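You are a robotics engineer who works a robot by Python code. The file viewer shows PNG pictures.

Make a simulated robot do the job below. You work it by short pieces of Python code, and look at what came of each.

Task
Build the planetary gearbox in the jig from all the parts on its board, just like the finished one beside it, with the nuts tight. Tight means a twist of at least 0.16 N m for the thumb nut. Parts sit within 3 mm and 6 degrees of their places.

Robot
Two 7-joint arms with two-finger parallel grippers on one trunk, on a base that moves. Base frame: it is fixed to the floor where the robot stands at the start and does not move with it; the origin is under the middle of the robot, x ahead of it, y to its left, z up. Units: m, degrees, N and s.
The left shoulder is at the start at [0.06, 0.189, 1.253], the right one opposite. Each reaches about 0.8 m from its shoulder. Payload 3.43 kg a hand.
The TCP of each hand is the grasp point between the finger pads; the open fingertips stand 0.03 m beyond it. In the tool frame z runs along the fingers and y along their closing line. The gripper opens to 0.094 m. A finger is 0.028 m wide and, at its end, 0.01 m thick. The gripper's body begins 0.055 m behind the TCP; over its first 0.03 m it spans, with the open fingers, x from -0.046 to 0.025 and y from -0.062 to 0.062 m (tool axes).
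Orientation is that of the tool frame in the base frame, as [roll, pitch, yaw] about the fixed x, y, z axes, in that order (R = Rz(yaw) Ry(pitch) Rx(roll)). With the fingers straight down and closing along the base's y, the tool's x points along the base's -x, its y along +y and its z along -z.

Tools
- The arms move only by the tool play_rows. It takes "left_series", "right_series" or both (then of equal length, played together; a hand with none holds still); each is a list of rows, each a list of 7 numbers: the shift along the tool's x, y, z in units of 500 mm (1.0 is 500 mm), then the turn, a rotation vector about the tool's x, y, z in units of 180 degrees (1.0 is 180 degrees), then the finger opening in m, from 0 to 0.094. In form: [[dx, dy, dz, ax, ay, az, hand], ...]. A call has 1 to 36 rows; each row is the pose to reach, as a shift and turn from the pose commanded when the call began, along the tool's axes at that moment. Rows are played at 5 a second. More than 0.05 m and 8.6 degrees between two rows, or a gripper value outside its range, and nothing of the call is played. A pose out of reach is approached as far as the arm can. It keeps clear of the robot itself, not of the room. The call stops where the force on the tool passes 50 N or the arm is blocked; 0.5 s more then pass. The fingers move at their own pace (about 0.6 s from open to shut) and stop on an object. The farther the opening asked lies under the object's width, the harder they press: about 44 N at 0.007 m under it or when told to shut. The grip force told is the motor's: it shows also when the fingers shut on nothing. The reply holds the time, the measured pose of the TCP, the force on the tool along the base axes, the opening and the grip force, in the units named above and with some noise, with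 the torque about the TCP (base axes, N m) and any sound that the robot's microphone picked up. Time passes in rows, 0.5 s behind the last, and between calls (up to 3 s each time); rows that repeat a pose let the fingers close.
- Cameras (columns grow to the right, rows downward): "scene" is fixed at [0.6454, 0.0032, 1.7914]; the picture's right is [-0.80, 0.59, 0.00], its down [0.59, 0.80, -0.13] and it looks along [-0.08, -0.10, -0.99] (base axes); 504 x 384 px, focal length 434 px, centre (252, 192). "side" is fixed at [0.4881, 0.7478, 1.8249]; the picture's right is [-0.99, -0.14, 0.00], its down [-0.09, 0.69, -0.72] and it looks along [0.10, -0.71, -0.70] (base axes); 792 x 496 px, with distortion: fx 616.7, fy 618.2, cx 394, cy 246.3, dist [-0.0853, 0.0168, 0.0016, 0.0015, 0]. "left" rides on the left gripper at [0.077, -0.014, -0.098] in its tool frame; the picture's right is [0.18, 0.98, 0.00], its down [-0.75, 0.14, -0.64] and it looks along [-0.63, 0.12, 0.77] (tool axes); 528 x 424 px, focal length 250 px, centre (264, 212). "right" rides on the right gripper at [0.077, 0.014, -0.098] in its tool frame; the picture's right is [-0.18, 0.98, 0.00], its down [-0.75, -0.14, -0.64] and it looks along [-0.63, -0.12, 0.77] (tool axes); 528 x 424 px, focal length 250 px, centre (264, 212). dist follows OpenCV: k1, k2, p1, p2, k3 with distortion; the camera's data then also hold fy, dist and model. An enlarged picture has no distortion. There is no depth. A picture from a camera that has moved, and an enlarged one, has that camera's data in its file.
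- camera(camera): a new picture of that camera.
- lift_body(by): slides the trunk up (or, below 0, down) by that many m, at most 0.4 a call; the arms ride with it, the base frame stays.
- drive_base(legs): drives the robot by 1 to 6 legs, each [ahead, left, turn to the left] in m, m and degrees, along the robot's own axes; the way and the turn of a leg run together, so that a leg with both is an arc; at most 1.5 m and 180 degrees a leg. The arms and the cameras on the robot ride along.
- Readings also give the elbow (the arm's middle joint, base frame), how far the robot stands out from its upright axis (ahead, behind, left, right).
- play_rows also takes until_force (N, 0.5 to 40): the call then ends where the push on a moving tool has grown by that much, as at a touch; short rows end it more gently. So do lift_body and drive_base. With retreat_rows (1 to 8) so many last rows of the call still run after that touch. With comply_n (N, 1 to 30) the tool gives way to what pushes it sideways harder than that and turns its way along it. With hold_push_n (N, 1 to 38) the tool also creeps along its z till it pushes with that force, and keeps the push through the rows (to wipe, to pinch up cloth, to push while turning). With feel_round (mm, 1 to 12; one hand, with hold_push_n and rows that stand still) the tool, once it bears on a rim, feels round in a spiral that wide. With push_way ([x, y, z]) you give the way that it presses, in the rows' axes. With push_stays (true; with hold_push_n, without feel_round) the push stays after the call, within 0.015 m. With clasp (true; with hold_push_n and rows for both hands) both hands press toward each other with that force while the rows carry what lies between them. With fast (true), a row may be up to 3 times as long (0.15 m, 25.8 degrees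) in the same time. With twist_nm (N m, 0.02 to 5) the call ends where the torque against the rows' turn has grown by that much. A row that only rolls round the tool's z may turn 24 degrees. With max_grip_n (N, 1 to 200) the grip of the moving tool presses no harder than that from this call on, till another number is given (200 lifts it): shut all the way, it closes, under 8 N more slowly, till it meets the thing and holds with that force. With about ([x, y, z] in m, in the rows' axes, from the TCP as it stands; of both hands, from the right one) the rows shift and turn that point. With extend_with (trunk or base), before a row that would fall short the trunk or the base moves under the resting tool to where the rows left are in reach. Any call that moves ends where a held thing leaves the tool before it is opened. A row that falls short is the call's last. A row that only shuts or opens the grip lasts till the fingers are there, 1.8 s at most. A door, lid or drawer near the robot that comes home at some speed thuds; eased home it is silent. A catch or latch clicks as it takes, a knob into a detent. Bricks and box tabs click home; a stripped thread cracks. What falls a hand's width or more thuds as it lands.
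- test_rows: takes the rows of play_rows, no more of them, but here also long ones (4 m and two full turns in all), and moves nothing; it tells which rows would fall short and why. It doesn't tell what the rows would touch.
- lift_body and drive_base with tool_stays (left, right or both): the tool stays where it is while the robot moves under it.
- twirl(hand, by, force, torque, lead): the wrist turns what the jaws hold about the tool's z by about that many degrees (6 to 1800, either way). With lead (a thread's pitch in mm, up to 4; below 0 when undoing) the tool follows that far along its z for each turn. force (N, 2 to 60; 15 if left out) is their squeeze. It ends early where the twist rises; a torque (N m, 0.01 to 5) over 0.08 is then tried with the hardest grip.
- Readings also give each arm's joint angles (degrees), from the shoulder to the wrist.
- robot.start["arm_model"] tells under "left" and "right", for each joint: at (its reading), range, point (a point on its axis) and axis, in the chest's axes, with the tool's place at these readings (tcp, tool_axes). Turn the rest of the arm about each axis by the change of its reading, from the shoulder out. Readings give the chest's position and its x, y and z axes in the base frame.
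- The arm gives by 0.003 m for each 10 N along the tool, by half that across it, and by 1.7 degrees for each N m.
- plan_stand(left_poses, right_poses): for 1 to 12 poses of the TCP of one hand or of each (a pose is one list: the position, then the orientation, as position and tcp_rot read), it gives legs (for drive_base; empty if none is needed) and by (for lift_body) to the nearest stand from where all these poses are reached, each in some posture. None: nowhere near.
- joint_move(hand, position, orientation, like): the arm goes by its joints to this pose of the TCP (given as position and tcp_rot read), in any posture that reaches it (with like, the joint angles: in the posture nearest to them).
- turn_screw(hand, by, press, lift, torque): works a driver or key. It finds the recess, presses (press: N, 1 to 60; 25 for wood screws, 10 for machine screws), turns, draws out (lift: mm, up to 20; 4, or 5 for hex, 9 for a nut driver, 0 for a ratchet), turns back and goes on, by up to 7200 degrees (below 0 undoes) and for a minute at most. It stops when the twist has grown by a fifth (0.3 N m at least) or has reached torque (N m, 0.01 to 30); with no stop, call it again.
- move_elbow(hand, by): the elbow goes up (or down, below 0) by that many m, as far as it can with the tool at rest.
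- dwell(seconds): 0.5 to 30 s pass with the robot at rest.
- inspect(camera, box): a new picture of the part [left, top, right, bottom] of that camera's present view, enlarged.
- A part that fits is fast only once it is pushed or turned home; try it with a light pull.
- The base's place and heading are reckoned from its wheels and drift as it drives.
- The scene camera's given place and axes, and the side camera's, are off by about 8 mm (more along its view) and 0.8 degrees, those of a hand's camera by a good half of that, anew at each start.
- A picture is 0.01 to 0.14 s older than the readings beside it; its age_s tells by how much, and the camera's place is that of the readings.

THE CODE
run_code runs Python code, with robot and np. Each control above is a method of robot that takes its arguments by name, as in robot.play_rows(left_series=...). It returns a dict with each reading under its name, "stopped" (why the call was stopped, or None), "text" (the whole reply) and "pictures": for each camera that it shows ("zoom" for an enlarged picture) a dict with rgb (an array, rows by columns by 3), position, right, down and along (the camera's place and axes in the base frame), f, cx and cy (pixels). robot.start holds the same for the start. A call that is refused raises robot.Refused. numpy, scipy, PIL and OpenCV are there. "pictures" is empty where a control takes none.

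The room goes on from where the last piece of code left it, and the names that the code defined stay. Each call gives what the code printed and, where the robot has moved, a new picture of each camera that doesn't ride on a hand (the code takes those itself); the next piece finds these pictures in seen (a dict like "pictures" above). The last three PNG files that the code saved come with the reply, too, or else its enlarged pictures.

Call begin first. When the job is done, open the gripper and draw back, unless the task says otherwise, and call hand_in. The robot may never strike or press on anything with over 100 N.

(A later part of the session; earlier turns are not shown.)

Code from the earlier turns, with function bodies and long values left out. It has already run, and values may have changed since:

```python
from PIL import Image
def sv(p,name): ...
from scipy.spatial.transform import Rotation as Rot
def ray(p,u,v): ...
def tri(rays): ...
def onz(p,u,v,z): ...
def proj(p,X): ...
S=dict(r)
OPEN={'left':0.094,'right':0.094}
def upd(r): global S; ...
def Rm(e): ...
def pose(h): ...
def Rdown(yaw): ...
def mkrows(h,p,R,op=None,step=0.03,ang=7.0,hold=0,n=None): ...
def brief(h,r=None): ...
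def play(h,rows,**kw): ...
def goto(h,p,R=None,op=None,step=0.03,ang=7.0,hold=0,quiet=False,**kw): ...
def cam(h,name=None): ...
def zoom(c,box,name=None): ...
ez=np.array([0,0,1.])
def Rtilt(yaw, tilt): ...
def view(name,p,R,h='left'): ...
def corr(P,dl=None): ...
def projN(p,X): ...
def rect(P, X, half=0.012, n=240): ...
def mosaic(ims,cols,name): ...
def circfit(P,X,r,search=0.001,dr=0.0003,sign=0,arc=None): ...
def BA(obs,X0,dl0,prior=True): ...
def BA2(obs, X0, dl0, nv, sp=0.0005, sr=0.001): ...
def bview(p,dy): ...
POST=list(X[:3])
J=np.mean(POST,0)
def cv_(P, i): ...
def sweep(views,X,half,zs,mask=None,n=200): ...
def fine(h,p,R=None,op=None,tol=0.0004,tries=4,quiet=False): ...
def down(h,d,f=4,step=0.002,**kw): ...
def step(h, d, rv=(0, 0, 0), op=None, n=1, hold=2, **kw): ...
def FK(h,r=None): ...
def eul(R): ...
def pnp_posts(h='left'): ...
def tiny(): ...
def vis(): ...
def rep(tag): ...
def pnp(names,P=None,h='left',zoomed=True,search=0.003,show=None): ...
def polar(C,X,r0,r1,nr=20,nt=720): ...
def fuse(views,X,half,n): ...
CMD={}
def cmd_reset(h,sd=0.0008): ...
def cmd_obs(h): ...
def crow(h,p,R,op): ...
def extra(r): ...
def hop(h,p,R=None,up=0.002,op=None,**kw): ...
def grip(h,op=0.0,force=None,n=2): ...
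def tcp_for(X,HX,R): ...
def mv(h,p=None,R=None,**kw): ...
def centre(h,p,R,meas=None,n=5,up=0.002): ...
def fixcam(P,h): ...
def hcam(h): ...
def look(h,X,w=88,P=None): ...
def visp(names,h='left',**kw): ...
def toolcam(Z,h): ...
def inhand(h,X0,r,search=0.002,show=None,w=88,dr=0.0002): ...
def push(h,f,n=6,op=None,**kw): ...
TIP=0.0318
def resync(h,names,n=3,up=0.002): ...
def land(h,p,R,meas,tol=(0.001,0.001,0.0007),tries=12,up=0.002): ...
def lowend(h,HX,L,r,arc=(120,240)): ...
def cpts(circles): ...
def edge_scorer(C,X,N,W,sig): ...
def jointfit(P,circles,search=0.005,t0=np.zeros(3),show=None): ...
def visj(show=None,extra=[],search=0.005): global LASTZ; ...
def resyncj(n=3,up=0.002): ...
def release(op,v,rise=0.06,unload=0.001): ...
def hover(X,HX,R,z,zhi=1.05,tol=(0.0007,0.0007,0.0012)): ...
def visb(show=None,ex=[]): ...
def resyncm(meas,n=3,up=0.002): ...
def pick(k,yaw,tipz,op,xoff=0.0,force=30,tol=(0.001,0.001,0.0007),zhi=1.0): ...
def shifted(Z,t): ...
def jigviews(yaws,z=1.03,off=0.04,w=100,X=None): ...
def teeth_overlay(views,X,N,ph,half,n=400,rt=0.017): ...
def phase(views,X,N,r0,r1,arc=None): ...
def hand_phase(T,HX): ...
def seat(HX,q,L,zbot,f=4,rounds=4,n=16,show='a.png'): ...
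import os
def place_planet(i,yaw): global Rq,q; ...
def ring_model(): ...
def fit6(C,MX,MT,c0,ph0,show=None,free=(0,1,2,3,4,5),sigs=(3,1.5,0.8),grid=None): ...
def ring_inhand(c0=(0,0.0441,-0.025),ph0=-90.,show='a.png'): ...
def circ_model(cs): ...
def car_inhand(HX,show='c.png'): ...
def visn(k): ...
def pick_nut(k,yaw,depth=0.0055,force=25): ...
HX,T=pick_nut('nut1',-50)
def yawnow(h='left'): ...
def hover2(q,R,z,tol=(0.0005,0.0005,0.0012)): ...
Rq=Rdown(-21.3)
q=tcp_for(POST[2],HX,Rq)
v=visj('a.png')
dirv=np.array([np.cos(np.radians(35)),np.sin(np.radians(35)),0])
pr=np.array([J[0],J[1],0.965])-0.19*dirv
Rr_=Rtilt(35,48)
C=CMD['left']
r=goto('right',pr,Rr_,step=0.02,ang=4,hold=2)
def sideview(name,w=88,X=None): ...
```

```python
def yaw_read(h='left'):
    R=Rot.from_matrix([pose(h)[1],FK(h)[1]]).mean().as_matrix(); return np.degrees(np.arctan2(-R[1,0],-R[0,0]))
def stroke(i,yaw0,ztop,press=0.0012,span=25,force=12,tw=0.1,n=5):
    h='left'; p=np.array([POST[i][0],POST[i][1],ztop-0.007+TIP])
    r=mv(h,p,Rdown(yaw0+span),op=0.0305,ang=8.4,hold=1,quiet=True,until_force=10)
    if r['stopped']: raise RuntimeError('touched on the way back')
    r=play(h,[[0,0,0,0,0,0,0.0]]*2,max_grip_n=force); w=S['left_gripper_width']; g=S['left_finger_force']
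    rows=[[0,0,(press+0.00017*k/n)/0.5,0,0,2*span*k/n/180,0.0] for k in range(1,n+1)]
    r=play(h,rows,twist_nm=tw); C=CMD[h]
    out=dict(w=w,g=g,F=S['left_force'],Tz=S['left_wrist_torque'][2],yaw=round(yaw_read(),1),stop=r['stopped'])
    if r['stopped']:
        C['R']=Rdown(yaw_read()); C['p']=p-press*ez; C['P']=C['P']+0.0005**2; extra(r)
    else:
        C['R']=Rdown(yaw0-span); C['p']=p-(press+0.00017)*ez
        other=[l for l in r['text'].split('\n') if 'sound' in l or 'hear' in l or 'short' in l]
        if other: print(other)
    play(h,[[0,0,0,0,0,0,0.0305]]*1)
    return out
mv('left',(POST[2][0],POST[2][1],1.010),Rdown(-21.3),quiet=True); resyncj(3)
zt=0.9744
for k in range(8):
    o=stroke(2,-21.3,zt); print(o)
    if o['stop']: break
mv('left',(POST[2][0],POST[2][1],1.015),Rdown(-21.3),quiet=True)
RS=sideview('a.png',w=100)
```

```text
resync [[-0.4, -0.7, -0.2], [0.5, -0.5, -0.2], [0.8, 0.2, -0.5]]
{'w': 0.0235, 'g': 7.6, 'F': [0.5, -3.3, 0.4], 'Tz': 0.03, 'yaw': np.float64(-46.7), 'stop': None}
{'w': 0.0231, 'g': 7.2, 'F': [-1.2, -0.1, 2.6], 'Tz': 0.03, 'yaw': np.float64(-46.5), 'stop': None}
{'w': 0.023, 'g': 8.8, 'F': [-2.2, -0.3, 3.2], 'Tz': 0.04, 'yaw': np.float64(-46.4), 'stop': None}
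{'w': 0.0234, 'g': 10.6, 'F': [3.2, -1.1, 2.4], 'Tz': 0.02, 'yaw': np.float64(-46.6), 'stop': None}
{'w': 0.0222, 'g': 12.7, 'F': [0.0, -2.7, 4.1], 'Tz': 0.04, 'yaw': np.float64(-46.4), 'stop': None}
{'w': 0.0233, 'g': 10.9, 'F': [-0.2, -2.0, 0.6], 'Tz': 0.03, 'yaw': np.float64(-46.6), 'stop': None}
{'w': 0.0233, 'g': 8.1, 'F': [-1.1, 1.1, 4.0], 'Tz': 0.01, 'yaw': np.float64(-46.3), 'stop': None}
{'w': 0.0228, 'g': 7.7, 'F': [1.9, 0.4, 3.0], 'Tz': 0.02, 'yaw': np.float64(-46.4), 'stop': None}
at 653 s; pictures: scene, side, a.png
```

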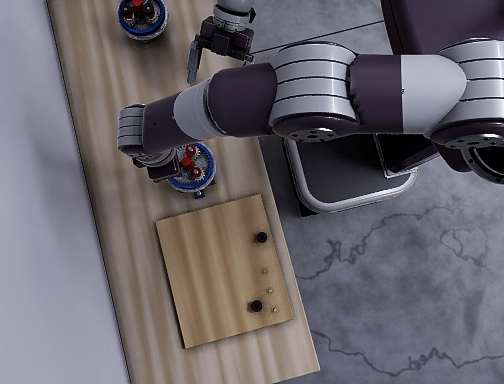

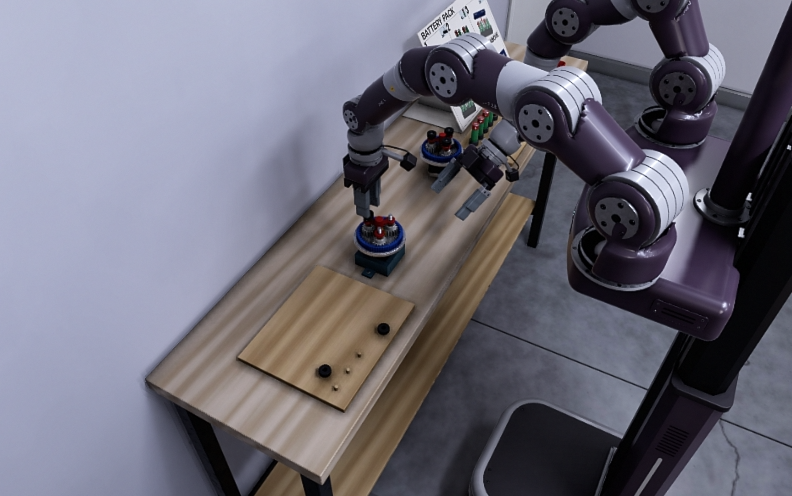

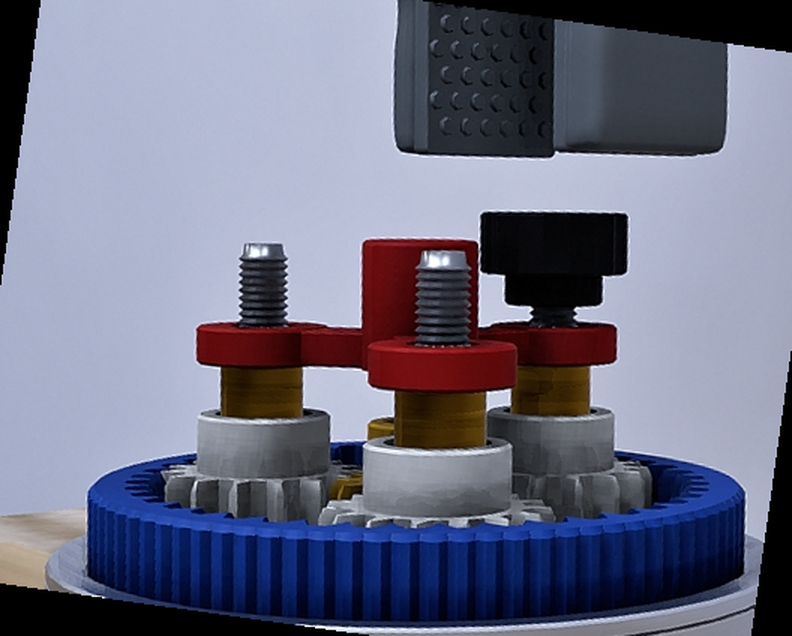

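```python
zt=0.9730
resyncj(2)
for k in range(24):
    o=stroke(2,-21.3,max(zt,0.9694),press=0.0003); zt-=0.000174; print(k,o)
    if o['stop'] or abs(o['Tz'])>0.1: break
RS=sideview('a.png',w=100)
```

```text
resync [[-0.5, -0.3, -0.3], [0.0, 0.6, -0.8]]
0 {'w': 0.0232, 'g': 8.5, 'F': [-0.2, 0.0, 2.7], 'Tz': 0.01, 'yaw': np.float64(-46.5), 'stop': None}
1 {'w': 0.0229, 'g': 12.5, 'F': [-3.9, -3.1, 2.3], 'Tz': 0.0, 'yaw': np.float64(-46.4), 'stop': None}
2 {'w': 0.0229, 'g': 11.0, 'F': [0.8, 0.6, -0.4], 'Tz': 0.02, 'yaw': np.float64(-46.5), 'stop': None}
3 {'w': 0.0233, 'g': 10.5, 'F': [0.7, -3.6, 1.9], 'Tz': -0.01, 'yaw': np.float64(-46.5), 'stop': None}
4 {'w': 0.0226, 'g': 12.9, 'F': [0.4, -1.9, -0.4], 'Tz': 0.0, 'yaw': np.float64(-46.3), 'stop': None}
5 {'w': 0.0233, 'g': 9.0, 'F': [-0.4, -1.0, 2.6], 'Tz': 0.04, 'yaw': np.float64(-46.3), 'stop': None}
6 {'w': 0.0229, 'g': 7.1, 'F': [-2.0, -1.7, 0.9], 'Tz': 0.02, 'yaw': np.float64(-46.6), 'stop': None}
7 {'w': 0.0228, 'g': 8.1, 'F': [0.1, 0.2, 0.4], 'Tz': 0.01, 'yaw': np.float64(-46.4), 'stop': None}
8 {'w': 0.0234, 'g': 7.6, 'F': [-0.6, 2.4, 0.6], 'Tz': 0.01, 'yaw': np.float64(-46.6), 'stop': None}
9 {'w': 0.0231, 'g': 7.5, 'F': [-1.4, -1.2, 0.6], 'Tz': 0.05, 'yaw': np.float64(-46.5), 'stop': None}
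10 {'w': 0.0228, 'g': 11.0, 'F': [-0.4, -2.7, -0.3], 'Tz': 0.01, 'yaw': np.float64(-46.2), 'stop': None}
11 {'w': 0.0233, 'g': 12.2, 'F': [1.0, -1.7, -0.1], 'Tz': 0.01, 'yaw': np.float64(-46.7), 'stop': None}
12 {'w': 0.0223, 'g': 12.5, 'F': [0.7, 3.4, 3.9], 'Tz': -0.01, 'yaw': np.float64(-46.4), 'stop': None}
13 {'w': 0.0234, 'g': 8.5, 'F': [-0.7, 0.9, 0.8], 'Tz': -0.01, 'yaw': np.float64(-46.4), 'stop': None}
14 {'w': 0.0233, 'g': 7.5, 'F': [2.6, 0.2, -0.3], 'Tz': 0.0, 'yaw': np.float64(-46.4), 'stop': None}
15 {'w': 0.0228, 'g': 7.7, 'F': [-2.2, -1.7, 1.3], 'Tz': -0.01, 'yaw': np.float64(-46.3), 'stop': None}
16 {'w': 0.0233, 'g': 9.5, 'F': [1.5, -2.9, -0.6], 'Tz': 0.03, 'yaw': np.float64(-46.3), 'stop': None}
17 {'w': 0.0231, 'g': 7.3, 'F': [0.1, -3.6, 2.2], 'Tz': 0.02, 'yaw': np.float64(-46.6), 'stop': None}
18 {'w': 0.0227, 'g': 12.5, 'F': [0.1, -3.5, 0.8], 'Tz': 0.03, 'yaw': np.float64(-46.3), 'stop': None}
19 {'w': 0.023, 'g': 12.0, 'F': [-2.1, -1.7, 0.2], 'Tz': 0.09, 'yaw': np.float64(-46.3), 'stop': None}
['stopped in row 3 (left hand): the torque grew by the amount asked; the commanded pose is now the measured one']
20 {'w': 0.0227, 'g': 11.7, 'F': [-0.6, -1.4, 0.5], 'Tz': -0.01, 'yaw': np.float64(-16.8), 'stop': 'stopped in row 3 (left hand): the torque grew by the amount asked; the commanded pose is now the measured one'}
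at 756 s; pictures: scene, side, a.png
```

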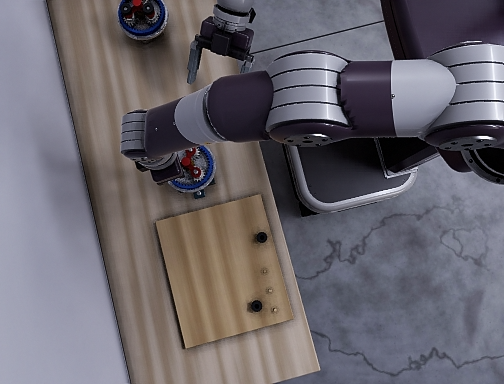

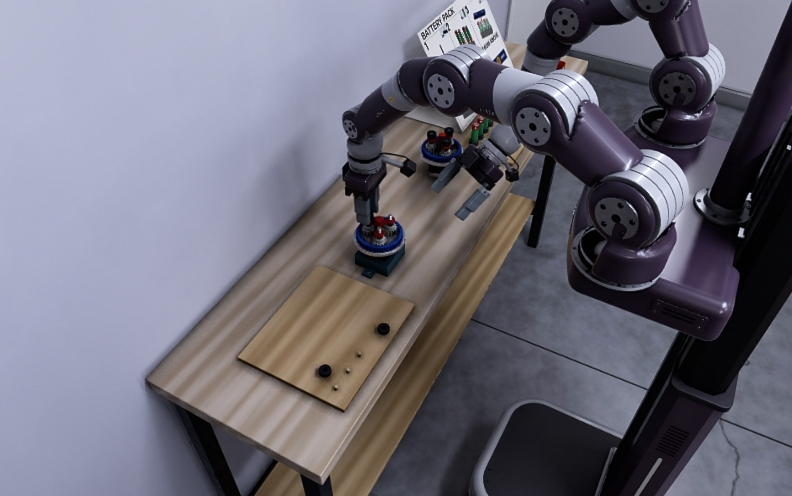

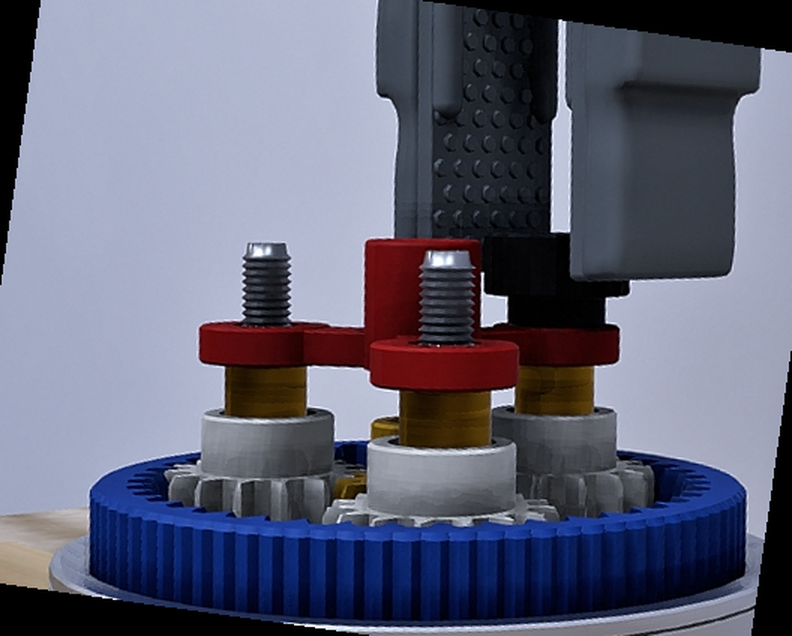

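```python
cmd_reset('left')
r=mv('left',CMD['left']['p']+0.05*ez,step=0.01,until_force=6); assert not r['stopped']
mv('left',(0.64,-0.08,1.04),Rdown(-21.3),quiet=True)
HX,T=pick_nut('nut2',-21.3,depth=0.006)
p=CMD['left']['p']; mv('left',(p[0],p[1],1.04),quiet=True)
Rq=Rdown(-81.3); q=tcp_for(POST[1],HX,Rq)
v=hover2(q,Rq,0.9675+0.015+HX[2]+0.004)
r=push('left',4,n=12)
v=visj(); print((v-q)[:2]*1e3,'nut top',v[2]-HX[2])
RS=sideview('b.png',w=100)
```

```text
left t 758.1 p [0.6745, -0.2123, 1.046] rot [-179.9, -0.1, 163.2] F [1.0, 0.7, 0.1] T [0.0, -0.03, 0.02] w 0.0305 g 0.2  
resync [[0.2, 1.4, 0.0], [-0.2, 1.8, 0.0], [0.0, 1.8, 0.0]]
landed [[0.9, -1.6, -0.0], [0.9, -0.4, -0.0], [1.1, 0.1, 0.0], [0.6, 0.1, 0.0], [-1.3, -0.2, -0.0], [-0.4, -0.5, -0.0]]
visb [ 1.3296 -0.3123 -1.262 ]
left t 777.6 p [0.6134, 0.0063, 0.8992] rot [179.8, -0.1, 158.8] F [-0.7, 0.2, -0.6] T [0.03, 0.0, 0.01] w 0.0229 g 21.7  
expected [ 0.3774  0.5308 25.8   ]
left t 778.9 p [0.6116, 0.0077, 0.9293] rot [179.8, -0.1, 158.8] F [0.8, 0.2, 0.8] T [-0.02, -0.02, 0.0] w 0.0229 g 21.8  
in hand [ 0.3602  0.3709 25.8   ] 11.66795948611947
resync [[-0.2, -0.3, 1.7], [0.8, -0.6, 0.2], [1.4, 0.2, 3.5]]
landed [[-0.4, 0.1, 1.0]]
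left t 789.0 p [0.6449, -0.176, 0.9987] rot [179.9, 0.0, 98.8] F [2.1, -1.1, 5.2] T [0.03, 0.02, -0.03] w 0.0229 g 21.9  
[]
[ 0.0436 -0.8799] nut top 0.9733256209617714
at 789 s; pictures: scene, side, a.png, b.png
```

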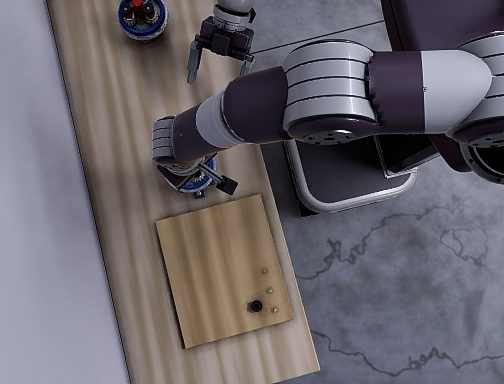

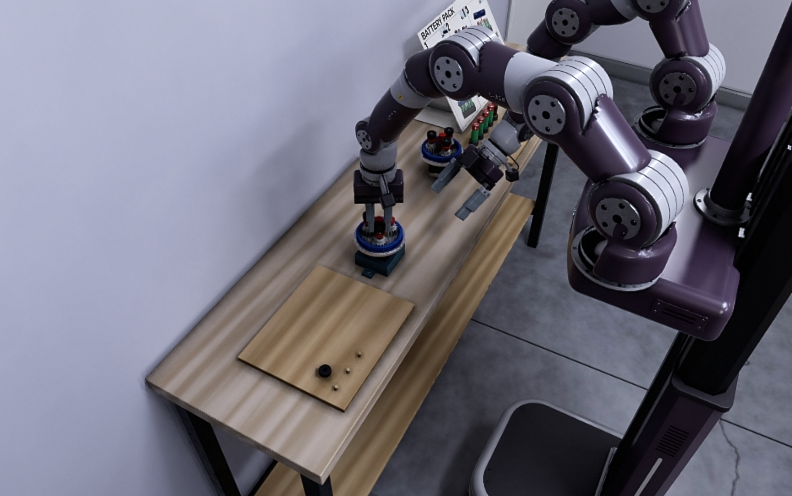

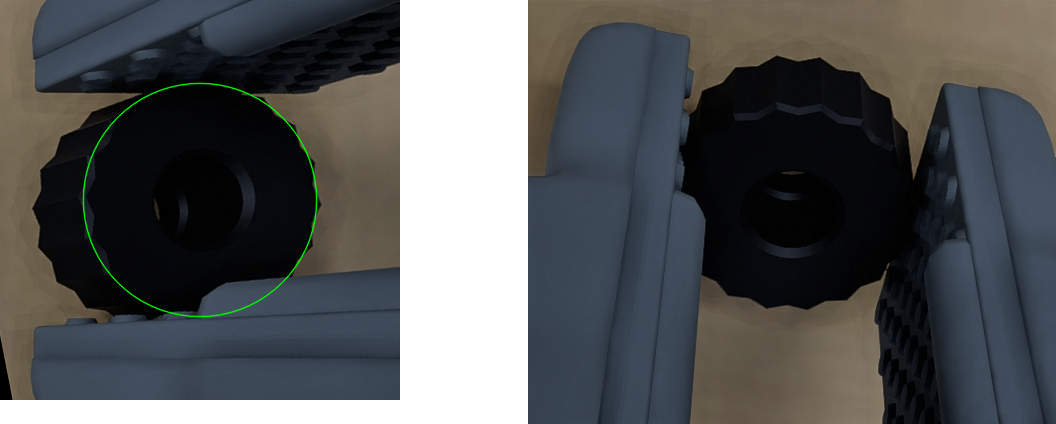

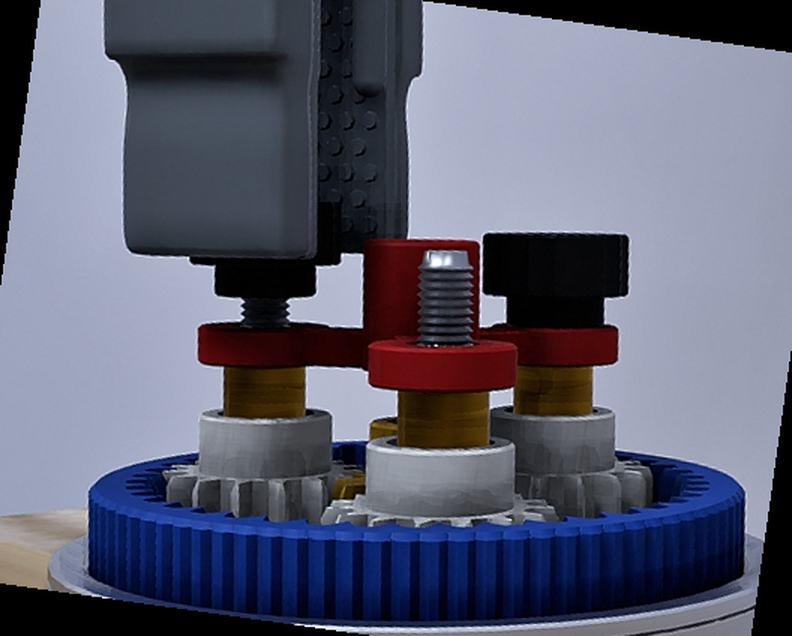

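```python
def rundown(i,yaw0,v):
    step('left',(0,0,0.001),hold=1); grip('left',0.031,None,2)
    C=CMD['left']; C['p']=v.copy()
    mv('left',(POST[i][0],POST[i][1],1.010),Rdown(yaw0),quiet=True); resyncj(4)
    zt=0.9744; log=[]
    for k in range(34):
        o=stroke(i,yaw0,max(zt,0.9694),press=0.0012 if k<4 else 0.0003); zt-=0.000174; log.append((o['w'],o['Tz'],o['F']))
        if k%8==7 and not o['stop']:
            mv('left',CMD['left']['p']+0.001*ez,Rdown(yaw0),quiet=True); resyncj(2,up=0.001)
        if o['stop'] or abs(o['Tz'])>0.12: break
    print(k+1,'strokes',o); print([l[1] for l in log]); print('max side force',max(np.hypot(*l[2][:2]) for l in log))
rundown(1,-81.3,v)
RS=sideview('b.png',w=100)
```

```text
left t 790.3 p [0.6441, -0.1758, 0.9968] rot [179.9, -0.1, 98.8] F [-0.1, 0.5, 0.9] T [-0.01, 0.0, -0.03] w 0.0311 g 0.3  
resync [[1.0, 0.7, -0.2], [0.5, -0.4, -0.6], [0.5, -0.7, -0.8], [0.4, -0.5, -1.7]]
['stopped in row 5 (left hand): the torque grew by the amount asked; the commanded pose is now the measured one']
4 strokes {'w': 0.0234, 'g': 12.5, 'F': [-0.2, -0.2, 0.2], 'Tz': 0.01, 'yaw': np.float64(-106.2), 'stop': 'stopped in row 5 (left hand): the torque grew by the amount asked; the commanded pose is now the measured one'}
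[0.04, -0.02, 0.0, 0.01]
max side force 3.5014282800023193
at 813 s; pictures: scene, side, b.png
```

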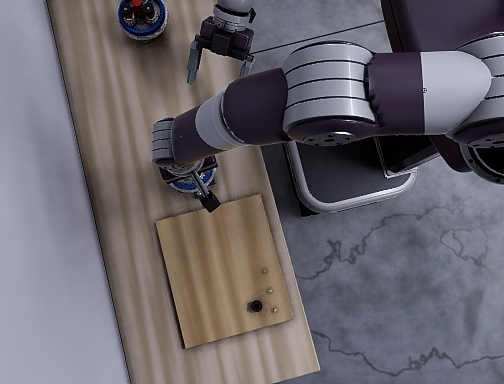

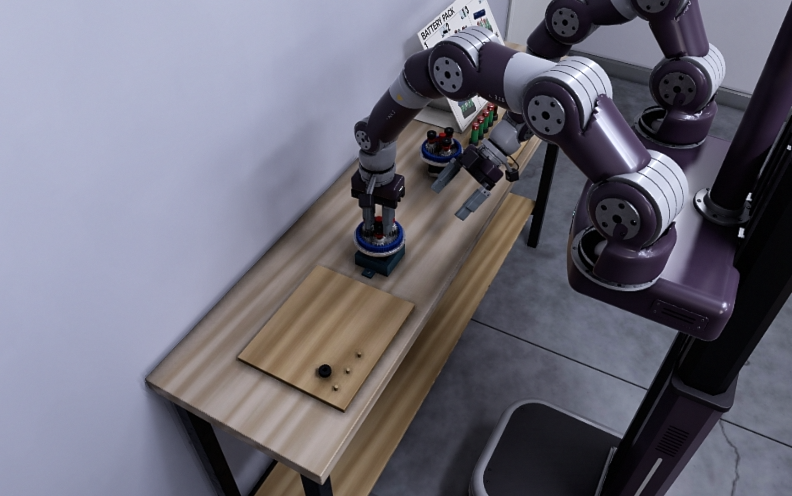

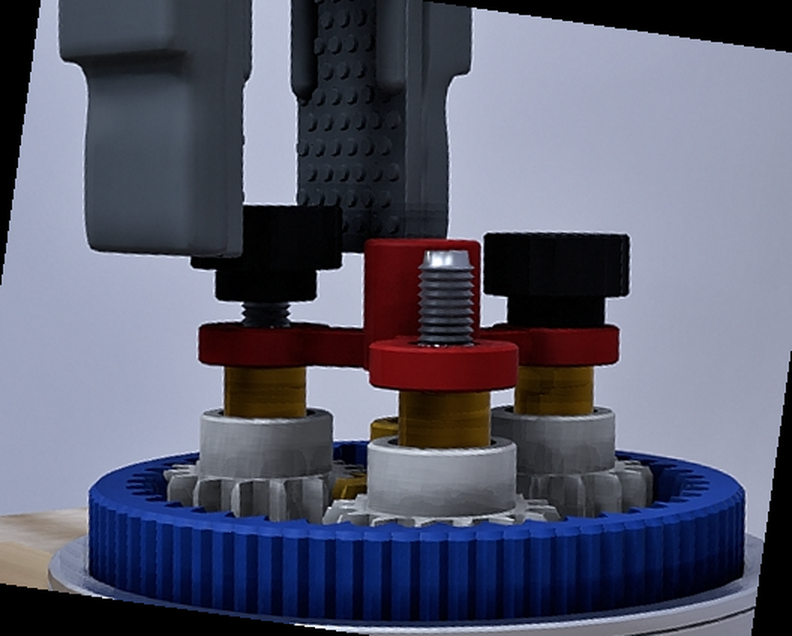

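```python
def more(i,yaw0,zt,nmax=34,first=0):
    log=[];stops=0
    mv('left',(POST[i][0],POST[i][1],1.010),Rdown(yaw0),quiet=True); resyncj(3)
    for k in range(nmax):
        o=stroke(i,yaw0,max(zt,0.9694),press=0.0012 if k<first else 0.0003,span=24,tw=0.11); zt-=0.000167; log.append((o['w'],o['Tz'],o['F']))
        if o['stop']:
            stops+=1; print(k,o)
            if stops>=2 or zt<0.9698: break
        else: stops=0
        if k%8==7 or o['stop']:
            mv('left',CMD['left']['p']+0.001*ez,Rdown(yaw0),quiet=True); resyncj(2,up=0.001)
    print(k+1,'strokes',o); print([l[1] for l in log]); print('max side force',max(np.hypot(*l[2][:2]) for l in log))
more(1,-81.3,0.9737)
RS=sideview('b.png',w=100)
```

```text
resync [[-0.1, 0.6, 0.2], [0.2, -0.3, 0.2], [0.4, -0.8, -0.3]]
resync [[0.2, -0.4, -0.7], [0.9, 0.3, -0.0]]
resync [[0.6, -0.9, -0.3], [-0.2, -0.3, 0.1]]
resync [[0.4, 0.3, -0.2], [0.3, -0.2, 0.0]]
['stopped in row 3 (left hand): the torque grew by the amount asked; the commanded pose is now the measured one']
25 {'w': 0.0224, 'g': 12.0, 'F': [0.3, 0.5, -0.5], 'Tz': -0.02, 'yaw': np.float64(-76.4), 'stop': 'stopped in row 3 (left hand): the torque grew by the amount asked; the commanded pose is now the measured one'}
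26 strokes {'w': 0.0224, 'g': 12.0, 'F': [0.3, 0.5, -0.5], 'Tz': -0.02, 'yaw': np.float64(-76.4), 'stop': 'stopped in row 3 (left hand): the torque grew by the amount asked; the commanded pose is now the measured one'}
[0.09, 0.01, 0.0, 0.03, 0.02, 0.01, 0.03, 0.0, 0.03, 0.06, 0.01, 0.0, 0.03, -0.01, 0.03, 0.03, 0.02, 0.03, 0.01, -0.01, 0.04, 0.01, 0.0, 0.05, 0.05, -0.02]
max side force 4.27551166528639
at 949 s; pictures: scene, side, b.png
```

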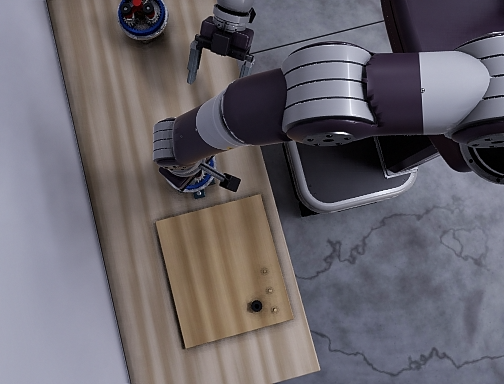

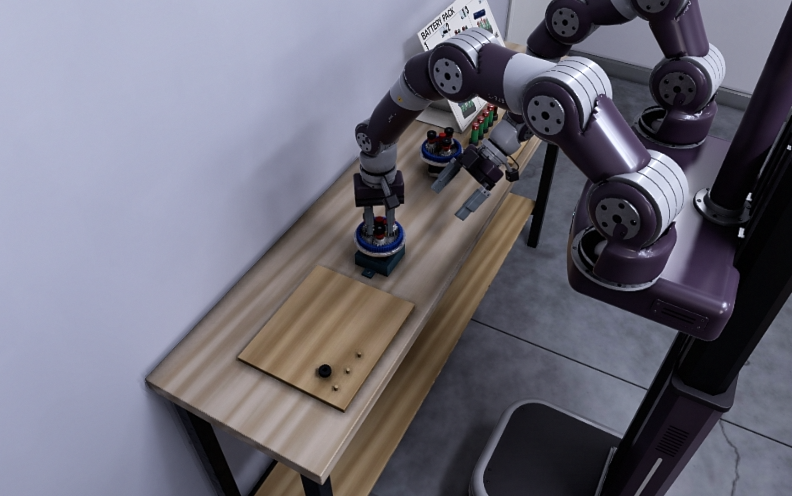

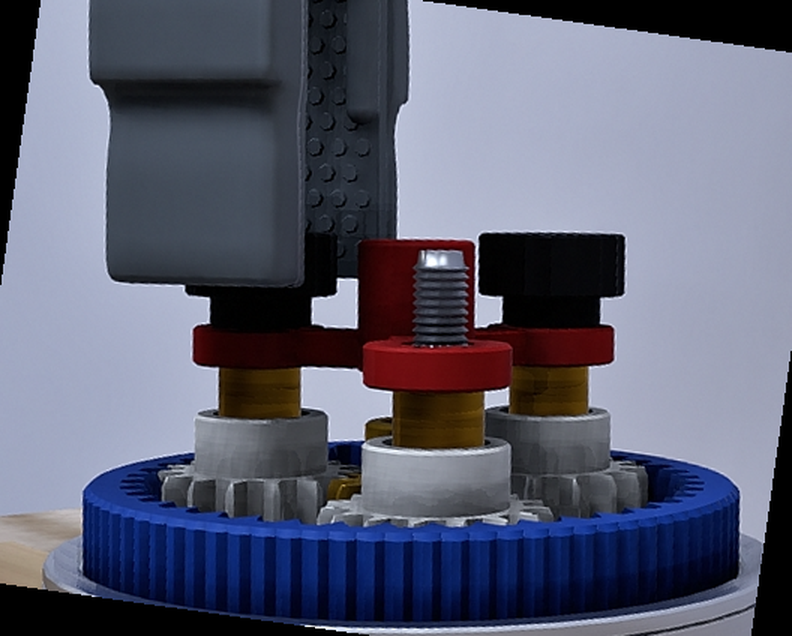

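```python
cmd_reset('left')
r=mv('left',CMD['left']['p']+0.05*ez,step=0.01,until_force=6); assert not r['stopped']
mv('left',(0.68,-0.02,1.04),Rdown(-21.3),quiet=True)
HX,T=pick_nut('nut3',-21.3,depth=0.006)
p=CMD['left']['p']; mv('left',(p[0],p[1],1.04),quiet=True)
mv('left',(0.67,-0.10,1.05),Rdown(10),quiet=True)
Rq=Rdown(38.7); q=tcp_for(POST[0],HX,Rq)
v=hover2(q,Rq,0.9675+0.015+HX[2]+0.004)
r=push('left',4,n=12)
v=visj(); print((v-q)[:2]*1e3,'nut top',v[2]-HX[2])
RS=sideview('b.png',w=100); os.remove('a.png')
```

```text
left t 951.5 p [0.6441, -0.1757, 1.0443] rot [-179.9, -0.2, 103.6] F [0.0, -0.9, -0.2] T [0.0, -0.01, 0.01] w 0.0304 g 0.2  
resync [[0.8, 1.2, 0.0], [-0.4, 0.9, 0.0], [-0.1, 0.8, 0.0]]
landed [[0.9, -0.3, 0.1], [-0.2, 0.1, 0.0]]
visb [ 2.1102 -0.4179 -2.6504]
left t 968.3 p [0.7065, 0.1189, 0.9006] rot [179.9, 0.3, 158.6] F [-0.6, -0.4, 0.2] T [-0.03, -0.01, -0.02] w 0.022 g 26.5  
expected [ 0.1779 -0.0581 25.8   ]
left t 969.6 p [0.7061, 0.1214, 0.9282] rot [179.9, 0.2, 158.6] F [0.3, 0.8, -0.3] T [-0.02, 0.01, 0.02] w 0.022 g 26.0  
in hand [ 0.7686  0.3758 25.8   ] 11.58765317501367
resync [[0.6, 1.1, -1.3], [1.1, -0.2, -1.1], [1.6, -1.1, -0.5]]
landed [[0.3, -0.6, -0.4], [0.8, -1.4, -1.3], [-0.4, 0.7, 0.7], [-0.7, 0.7, -0.7], [-0.4, 0.0, 0.8]]
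left t 985.2 p [0.6298, -0.2187, 0.9984] rot [-179.9, 0.0, -141.2] F [1.4, 2.3, 1.8] T [-0.01, 0.03, 0.01] w 0.022 g 25.6  
[]
[0.1839 0.685 ] nut top 0.9725849545387127
at 985 s; pictures: scene, side, b.png
```

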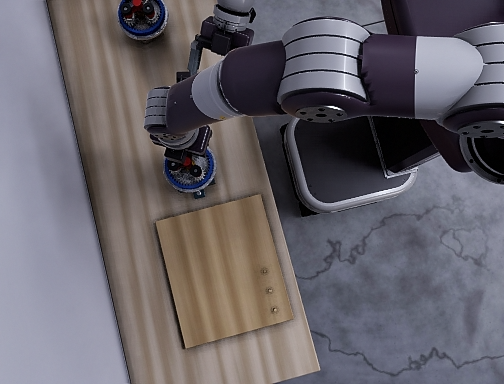

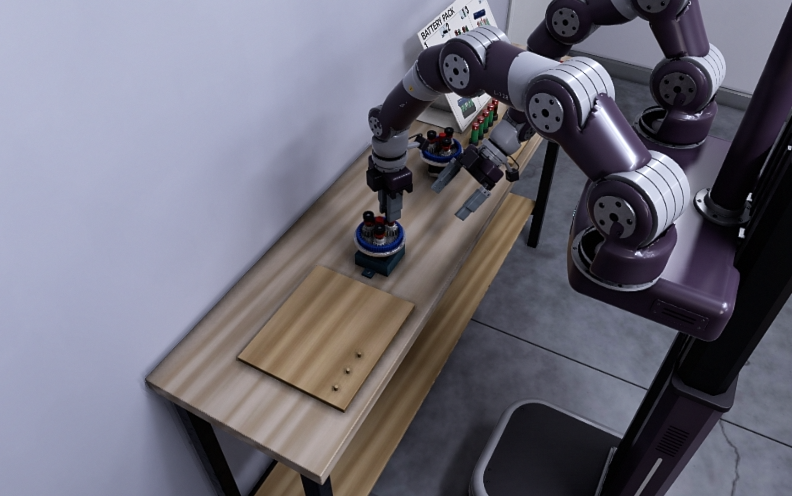

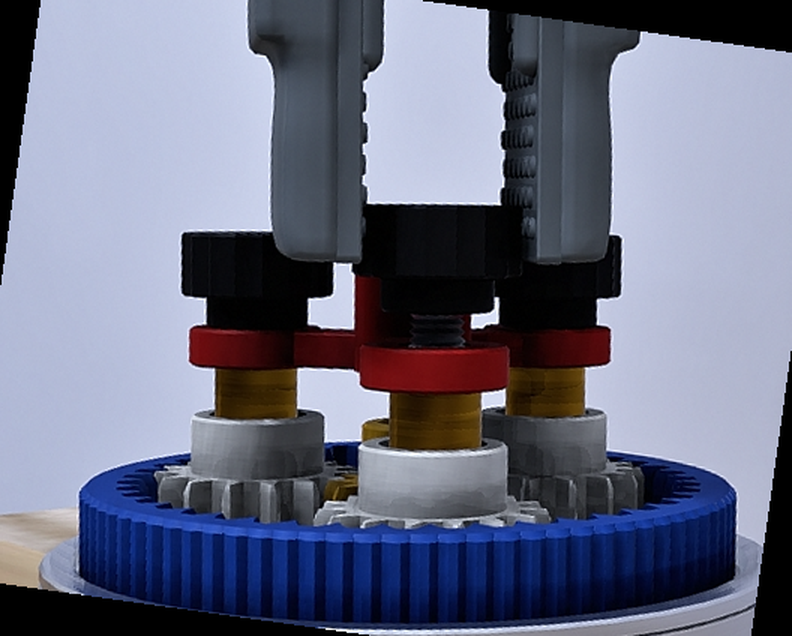

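```python
step('left',(0,0,0.001),hold=1); grip('left',0.031,None,2)
CMD['left']['p']=v.copy()
more(0,38.7,0.9744,nmax=36,first=4)
RS=sideview('b.png',w=100)
```

```text
left t 986.5 p [0.6298, -0.2191, 0.9985] rot [180.0, 0.0, -141.2] F [0.3, 0.4, -0.2] T [-0.01, 0.0, -0.01] w 0.031 g 0.0  
resync [[0.6, 0.4, 0.7], [0.7, 0.9, 0.4], [0.6, -0.4, -0.1]]
resync [[0.3, -0.1, -0.7], [-0.7, 0.8, -0.6]]
resync [[-0.6, -0.4, -0.2], [0.2, -0.5, 0.8]]
resync [[-0.3, 0.4, -0.1], [-0.3, -0.0, -0.1]]
['stopped in row 5 (left hand): the torque grew by the amount asked; the commanded pose is now the measured one']
29 {'w': 0.0234, 'g': 8.5, 'F': [-0.2, 0.9, 0.7], 'Tz': -0.03, 'yaw': np.float64(23.7), 'stop': 'stopped in row 5 (left hand): the torque grew by the amount asked; the commanded pose is now the measured one'}
30 strokes {'w': 0.0234, 'g': 8.5, 'F': [-0.2, 0.9, 0.7], 'Tz': -0.03, 'yaw': np.float64(23.7), 'stop': 'stopped in row 5 (left hand): the torque grew by the amount asked; the commanded pose is now the measured one'}
[0.04, 0.02, 0.0, 0.01, 0.04, 0.03, 0.01, 0.03, 0.02, 0.05, 0.02, 0.04, 0.0, 0.01, 0.03, -0.02, -0.01, 0.04, 0.01, 0.04, 0.01, 0.04, 0.02, 0.01, -0.01, 0.04, 0.06, 0.01, 0.07, -0.03]
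max side force 4.1303752856126765
at 1141 s; pictures: scene, side, b.png
```

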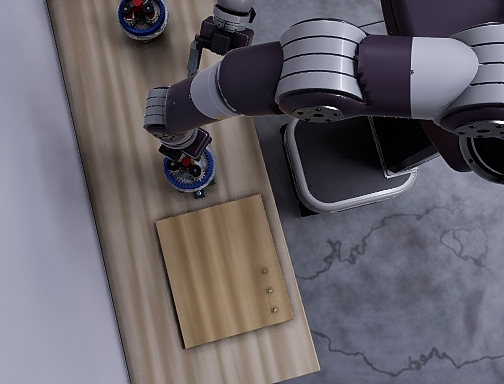

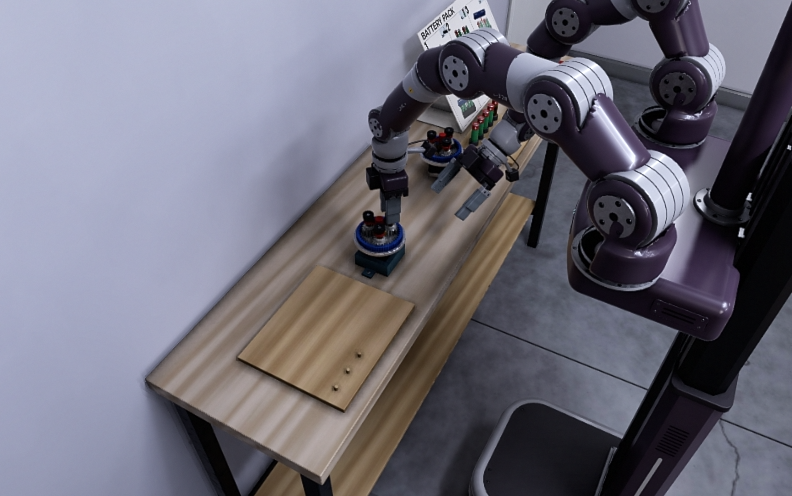

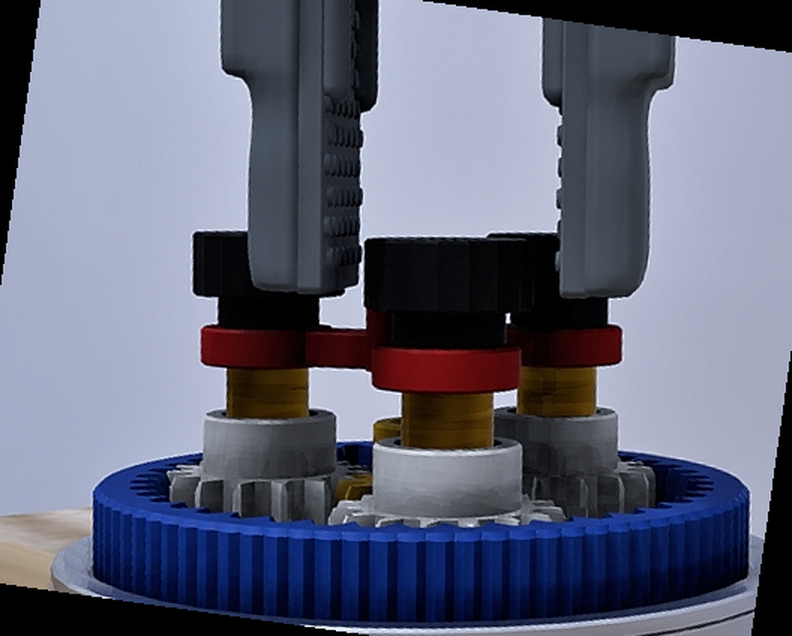

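```python
def tz(n=4):
    a=[]
    for k in range(n):
        upd(robot.dwell(seconds=0.5)); a.append(S['left_wrist_torque'][2])
    return a
def tighten(i,yaw0,target=0.24,stepdeg=2.0):
    h='left'; p=np.array([POST[i][0],POST[i][1],0.9694-0.0075+TIP])
    mv(h,(p[0],p[1],1.010),Rdown(yaw0),op=0.031,quiet=True); resyncj(3)
    r=mv(h,p,Rdown(yaw0+20),ang=8,step=0.005,quiet=True,until_force=8); assert not r['stopped']
    z=tz(8); print('zero',z,np.mean(z)); z0=np.mean(z)
    grip(h,0.0,44,3)
    turned=0
    while turned<40:
        r=play(h,[[0,0,0,0,0,stepdeg/180,0.0]]); turned+=stepdeg; t0=S['left_wrist_torque'][2]
        snd=[l for l in r['text'].split('\n') if 'sound' in l or 'hear' in l or 'crack' in l]
        a=tz(3); m=np.mean([t0]+a)-z0; print(turned,t0,a,round(m,3),S['left_force'],round(yaw_read(),1),snd or '',r['stopped'] or '')
        if m>=target or r['stopped'] or snd: break
    CMD[h]['R']=Rdown(yaw0+20-turned)
    return m
m=tighten(0,38.7)
tiny()
```

```text
resync [[0.3, 0.7, 0.3], [-0.4, 0.6, 0.9], [0.3, 0.2, -0.2]]
zero [0.0, 0.02, 0.0, -0.01, 0.0, 0.01, 0.03, 0.01] 0.007500000000000001
left t 1150.5 p [0.6273, -0.2219, 0.9926] rot [179.8, 0.1, -121.2] F [-1.0, -0.5, 0.8] T [0.01, 0.04, 0.02] w 0.0217 g 44.2  
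2.0 0.11 [0.04, 0.08, 0.04] 0.06 [-0.7, 0.6, 0.2] 56.9  
4.0 0.13 [0.06, 0.05, 0.04] 0.062 [0.8, 1.6, -0.9] 55.0  
6.0 0.1 [0.02, 0.07, 0.02] 0.045 [-1.1, 0.1, -0.5] 53.0  
8.0 0.1 [0.05, 0.01, 0.04] 0.043 [-2.5, -0.8, 0.0] 50.8  
10.0 0.11 [0.08, 0.06, 0.02] 0.06 [-3.7, -0.2, -1.0] 48.8  
12.0 0.15 [0.07, 0.09, 0.04] 0.08 [-3.4, -1.0, -0.6] 46.8  
14.0 0.14 [0.11, 0.05, 0.03] 0.075 [-1.7, 1.2, 0.6] 44.9  
16.0 0.14 [0.01, 0.09, 0.08] 0.072 [-1.7, 1.1, -0.6] 42.9  
18.0 0.09 [0.05, 0.06, 0.1] 0.068 [-1.6, 2.3, -0.2] 41.0  
20.0 0.14 [0.04, 0.1, 0.07] 0.08 [-3.0, 2.0, -0.2] 38.8  
22.0 0.18 [0.09, 0.05, 0.02] 0.078 [-1.2, 2.3, 0.2] 36.9  
24.0 0.13 [0.11, 0.06, 0.09] 0.09 [-1.5, 2.5, 0.1] 35.1  
26.0 0.13 [0.1, 0.07, 0.08] 0.088 [-2.5, 3.3, -0.5] 32.8  
28.0 0.18 [0.1, 0.06, 0.05] 0.09 [-1.0, 2.4, -0.1] 30.9  
30.0 0.13 [0.08, 0.04, 0.08] 0.075 [-2.5, 1.8, 0.0] 29.1  
32.0 0.19 [0.07, 0.08, 0.07] 0.095 [-2.9, 2.3, 0.2] 26.7  
34.0 0.17 [0.09, 0.08, 0.08] 0.098 [-3.0, 3.1, -0.1] 24.8  
36.0 0.13 [0.06, 0.09, 0.06] 0.078 [-1.8, 1.7, -0.2] 23.0  
38.0 0.16 [0.11, 0.05, 0.09] 0.095 [-2.0, 1.8, 0.3] 20.8  
40.0 0.15 [0.09, 0.1, 0.07] 0.095 [-0.7, 1.9, 0.3] 18.9
at 1189 s; pictures: scene, side, t.png
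```

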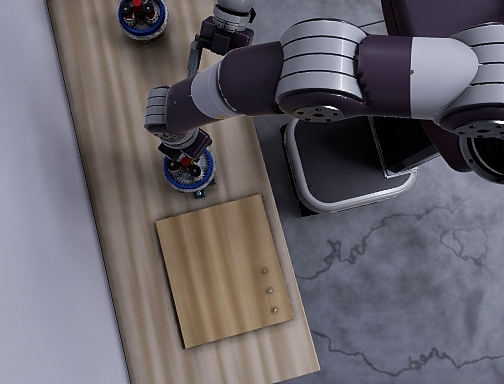

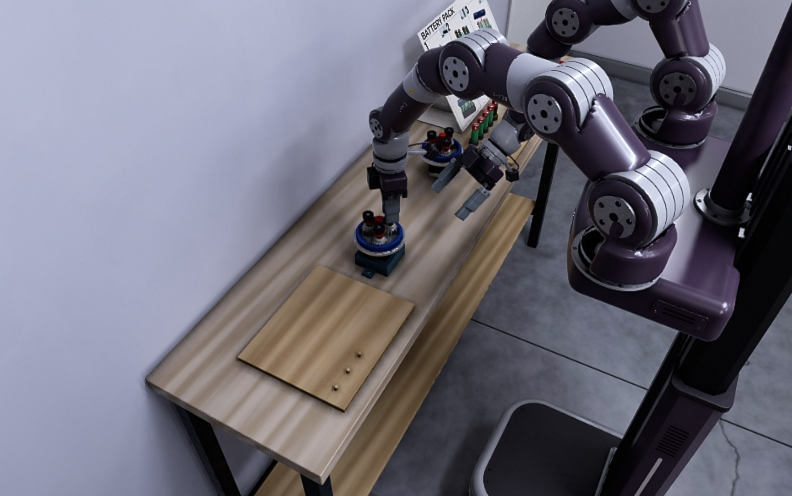

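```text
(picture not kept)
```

```python
def tighten(i,yaw0,target=0.215,stepdeg=2.0,maxstrokes=4,first=True):
    h='left'; p=np.array([POST[i][0],POST[i][1],0.9694-0.0075+TIP]); total=0
    for s_ in range(maxstrokes):
        if OPEN[h]<0.02: grip(h,0.031,None,2)
        if first and s_==0:
            mv(h,(p[0],p[1],1.010),Rdown(yaw0),op=0.031,quiet=True); resyncj(3)
        else:
            mv(h,p+0.001*ez,Rdown(yaw0),quiet=True,until_force=8); resyncj(2,up=0.001)
        r=mv(h,p,Rdown(yaw0+20),ang=8,step=0.005,quiet=True,until_force=8); assert not r['stopped']
        play(h,[[0,0,0,0,0,0,0.0]]*3,max_grip_n=44)
        turned=0; log=[]; done=False
        while turned<40:
            r=play(h,[[0,0,0,0,0,stepdeg/180,0.0]]); turned+=stepdeg; log.append(S['left_wrist_torque'][2])
            snd=[l for l in r['text'].split('\n') if 'sound' in l or 'hear' in l or 'crack' in l]
            if r['stopped'] or snd: print(snd,r['stopped']); done=True; break
            if (len(log)>=6 and np.mean(log[-6:])>=target) or np.mean(log[-2:])>target+0.08: done=True; break
        total+=turned; CMD[h]['R']=Rdown(yaw0+20-turned)
        print('stroke',s_,'turned',total,log,'last6',round(np.mean(log[-6:]),3),S['left_force'],S['left_gripper_width'])
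        if done: break
    grip(h,0.031,None,2)
tighten(0,38.7,maxstrokes=2,first=False)
RS=sideview('b.png',w=100)
```

```text
left t 1189.7 p [0.6268, -0.2219, 0.9935] rot [179.7, 0.0, -161.1] F [-0.3, -0.3, 1.0] T [-0.01, -0.01, 0.0] w 0.0305 g 0.0  
resync [[-0.0, -0.0, 0.0], [-0.1, -0.5, 0.2]]
stroke 0 turned 28.0 [0.18, 0.07, 0.23, 0.17, 0.18, 0.2, 0.22, 0.13, 0.17, 0.25, 0.24, 0.23, 0.23, 0.23] last6 0.225 [-3.6, -0.4, -0.2] 0.0218
left t 1201.6 p [0.629, -0.2192, 0.995] rot [-179.9, 0.1, -149.2] F [-0.1, 0.6, 0.0] T [-0.03, 0.01, 0.01] w 0.0308 g 0.1
at 1202 s; pictures: scene, side, b.png
```

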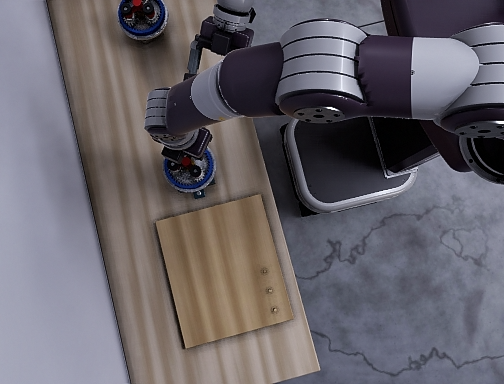

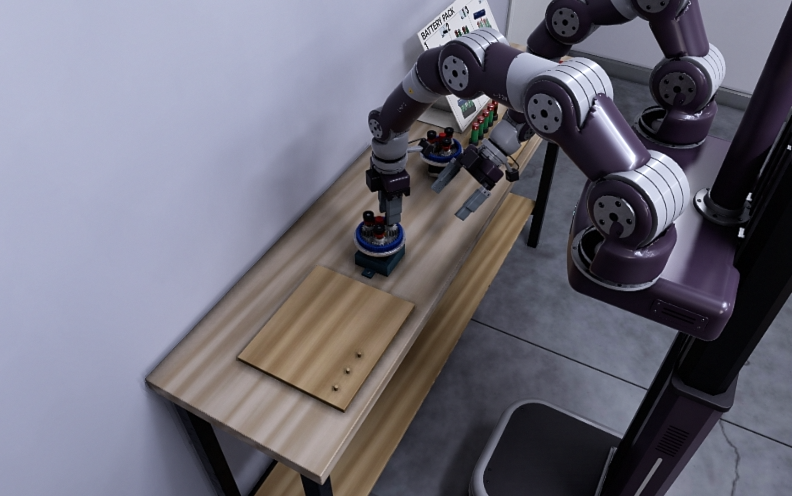

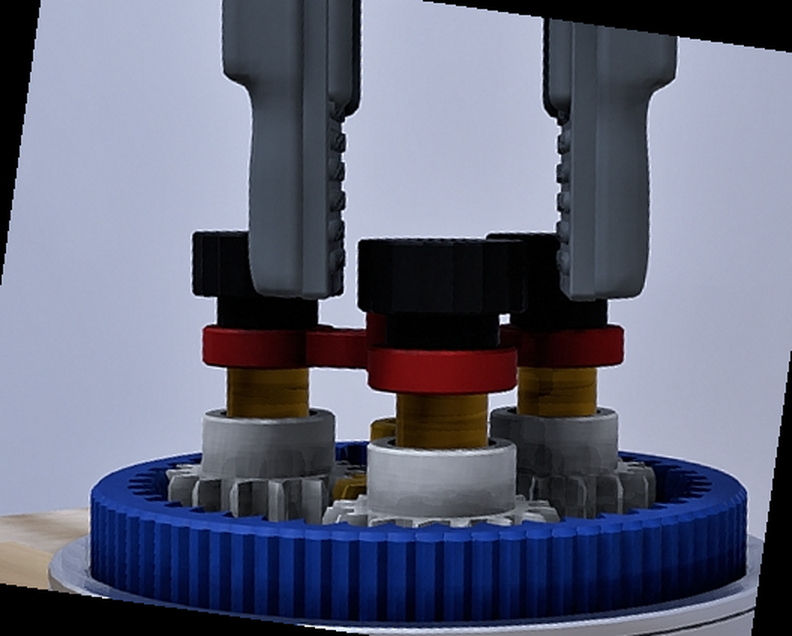

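```python
def goover(i,yaw):
    r=mv('left',(*CMD['left']['p'][:2],1.025),step=0.01,until_force=8,quiet=True); assert not r['stopped']
    mv('left',(POST[i][0],POST[i][1],1.025),Rdown(yaw),quiet=True)
goover(2,-21.3); tighten(2,-21.3)
goover(1,-81.3); tighten(1,-81.3)
RS=sideview('b.png',w=100)
```

```text
resync [[0.8, 0.1, 0.2], [1.1, -0.8, 0.6], [0.6, 0.5, 0.5]]
stroke 0 turned 40.0 [0.08, 0.1, 0.07, 0.09, 0.08, 0.12, 0.12, 0.1, 0.11, 0.11, 0.12, 0.15, 0.13, 0.17, 0.16, 0.15, 0.16, 0.13, 0.14, 0.14] last6 0.147 [1.6, -0.7, 0.1] 0.0226
left t 1220.4 p [0.6736, -0.2113, 0.9919] rot [179.8, -0.1, 139.0] F [0.5, -0.2, -1.4] T [-0.03, -0.01, -0.01] w 0.0307 g 0.1  
resync [[1.2, -1.1, -1.0], [0.6, 0.3, -0.9]]
stroke 1 turned 72.0 [0.14, 0.17, 0.18, 0.11, 0.17, 0.21, 0.19, 0.21, 0.2, 0.2, 0.18, 0.23, 0.18, 0.18, 0.25, 0.27] last6 0.215 [2.6, -1.0, -0.2] 0.0227
left t 1233.1 p [0.6725, -0.2129, 0.9953] rot [179.9, 0.3, 146.7] F [-0.7, 0.5, -0.4] T [0.01, 0.0, 0.01] w 0.031 g 0.1  
resync [[-1.0, -0.6, -0.8], [-1.3, 0.0, -0.7], [-0.8, 0.3, -0.3]]
stroke 0 turned 40.0 [0.06, 0.08, 0.09, 0.13, 0.08, 0.07, 0.12, 0.1, 0.1, 0.13, 0.11, 0.12, 0.14, 0.09, 0.14, 0.14, 0.1, 0.21, 0.09, 0.15] last6 0.138 [-1.6, 1.8, 2.8] 0.0228
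left t 1252.9 p [0.6456, -0.1756, 0.9953] rot [179.7, -0.1, 78.6] F [0.1, 0.8, 0.5] T [0.0, 0.01, 0.01] w 0.0308 g 0.0  
resync [[0.7, 0.5, -0.1], [0.7, 0.4, 1.1]]
stroke 1 turned 68.0 [0.18, 0.17, 0.16, 0.17, 0.19, 0.18, 0.22, 0.2, 0.23, 0.21, 0.15, 0.24, 0.23, 0.23] last6 0.215 [0.9, 1.5, 0.6] 0.0227
left t 1264.4 p [0.6459, -0.1763, 0.9939] rot [-179.8, -0.2, 90.7] F [0.4, 0.0, -0.7] T [0.0, -0.03, 0.02] w 0.0308 g 0.1
at 1264 s; pictures: scene, side, b.png
```

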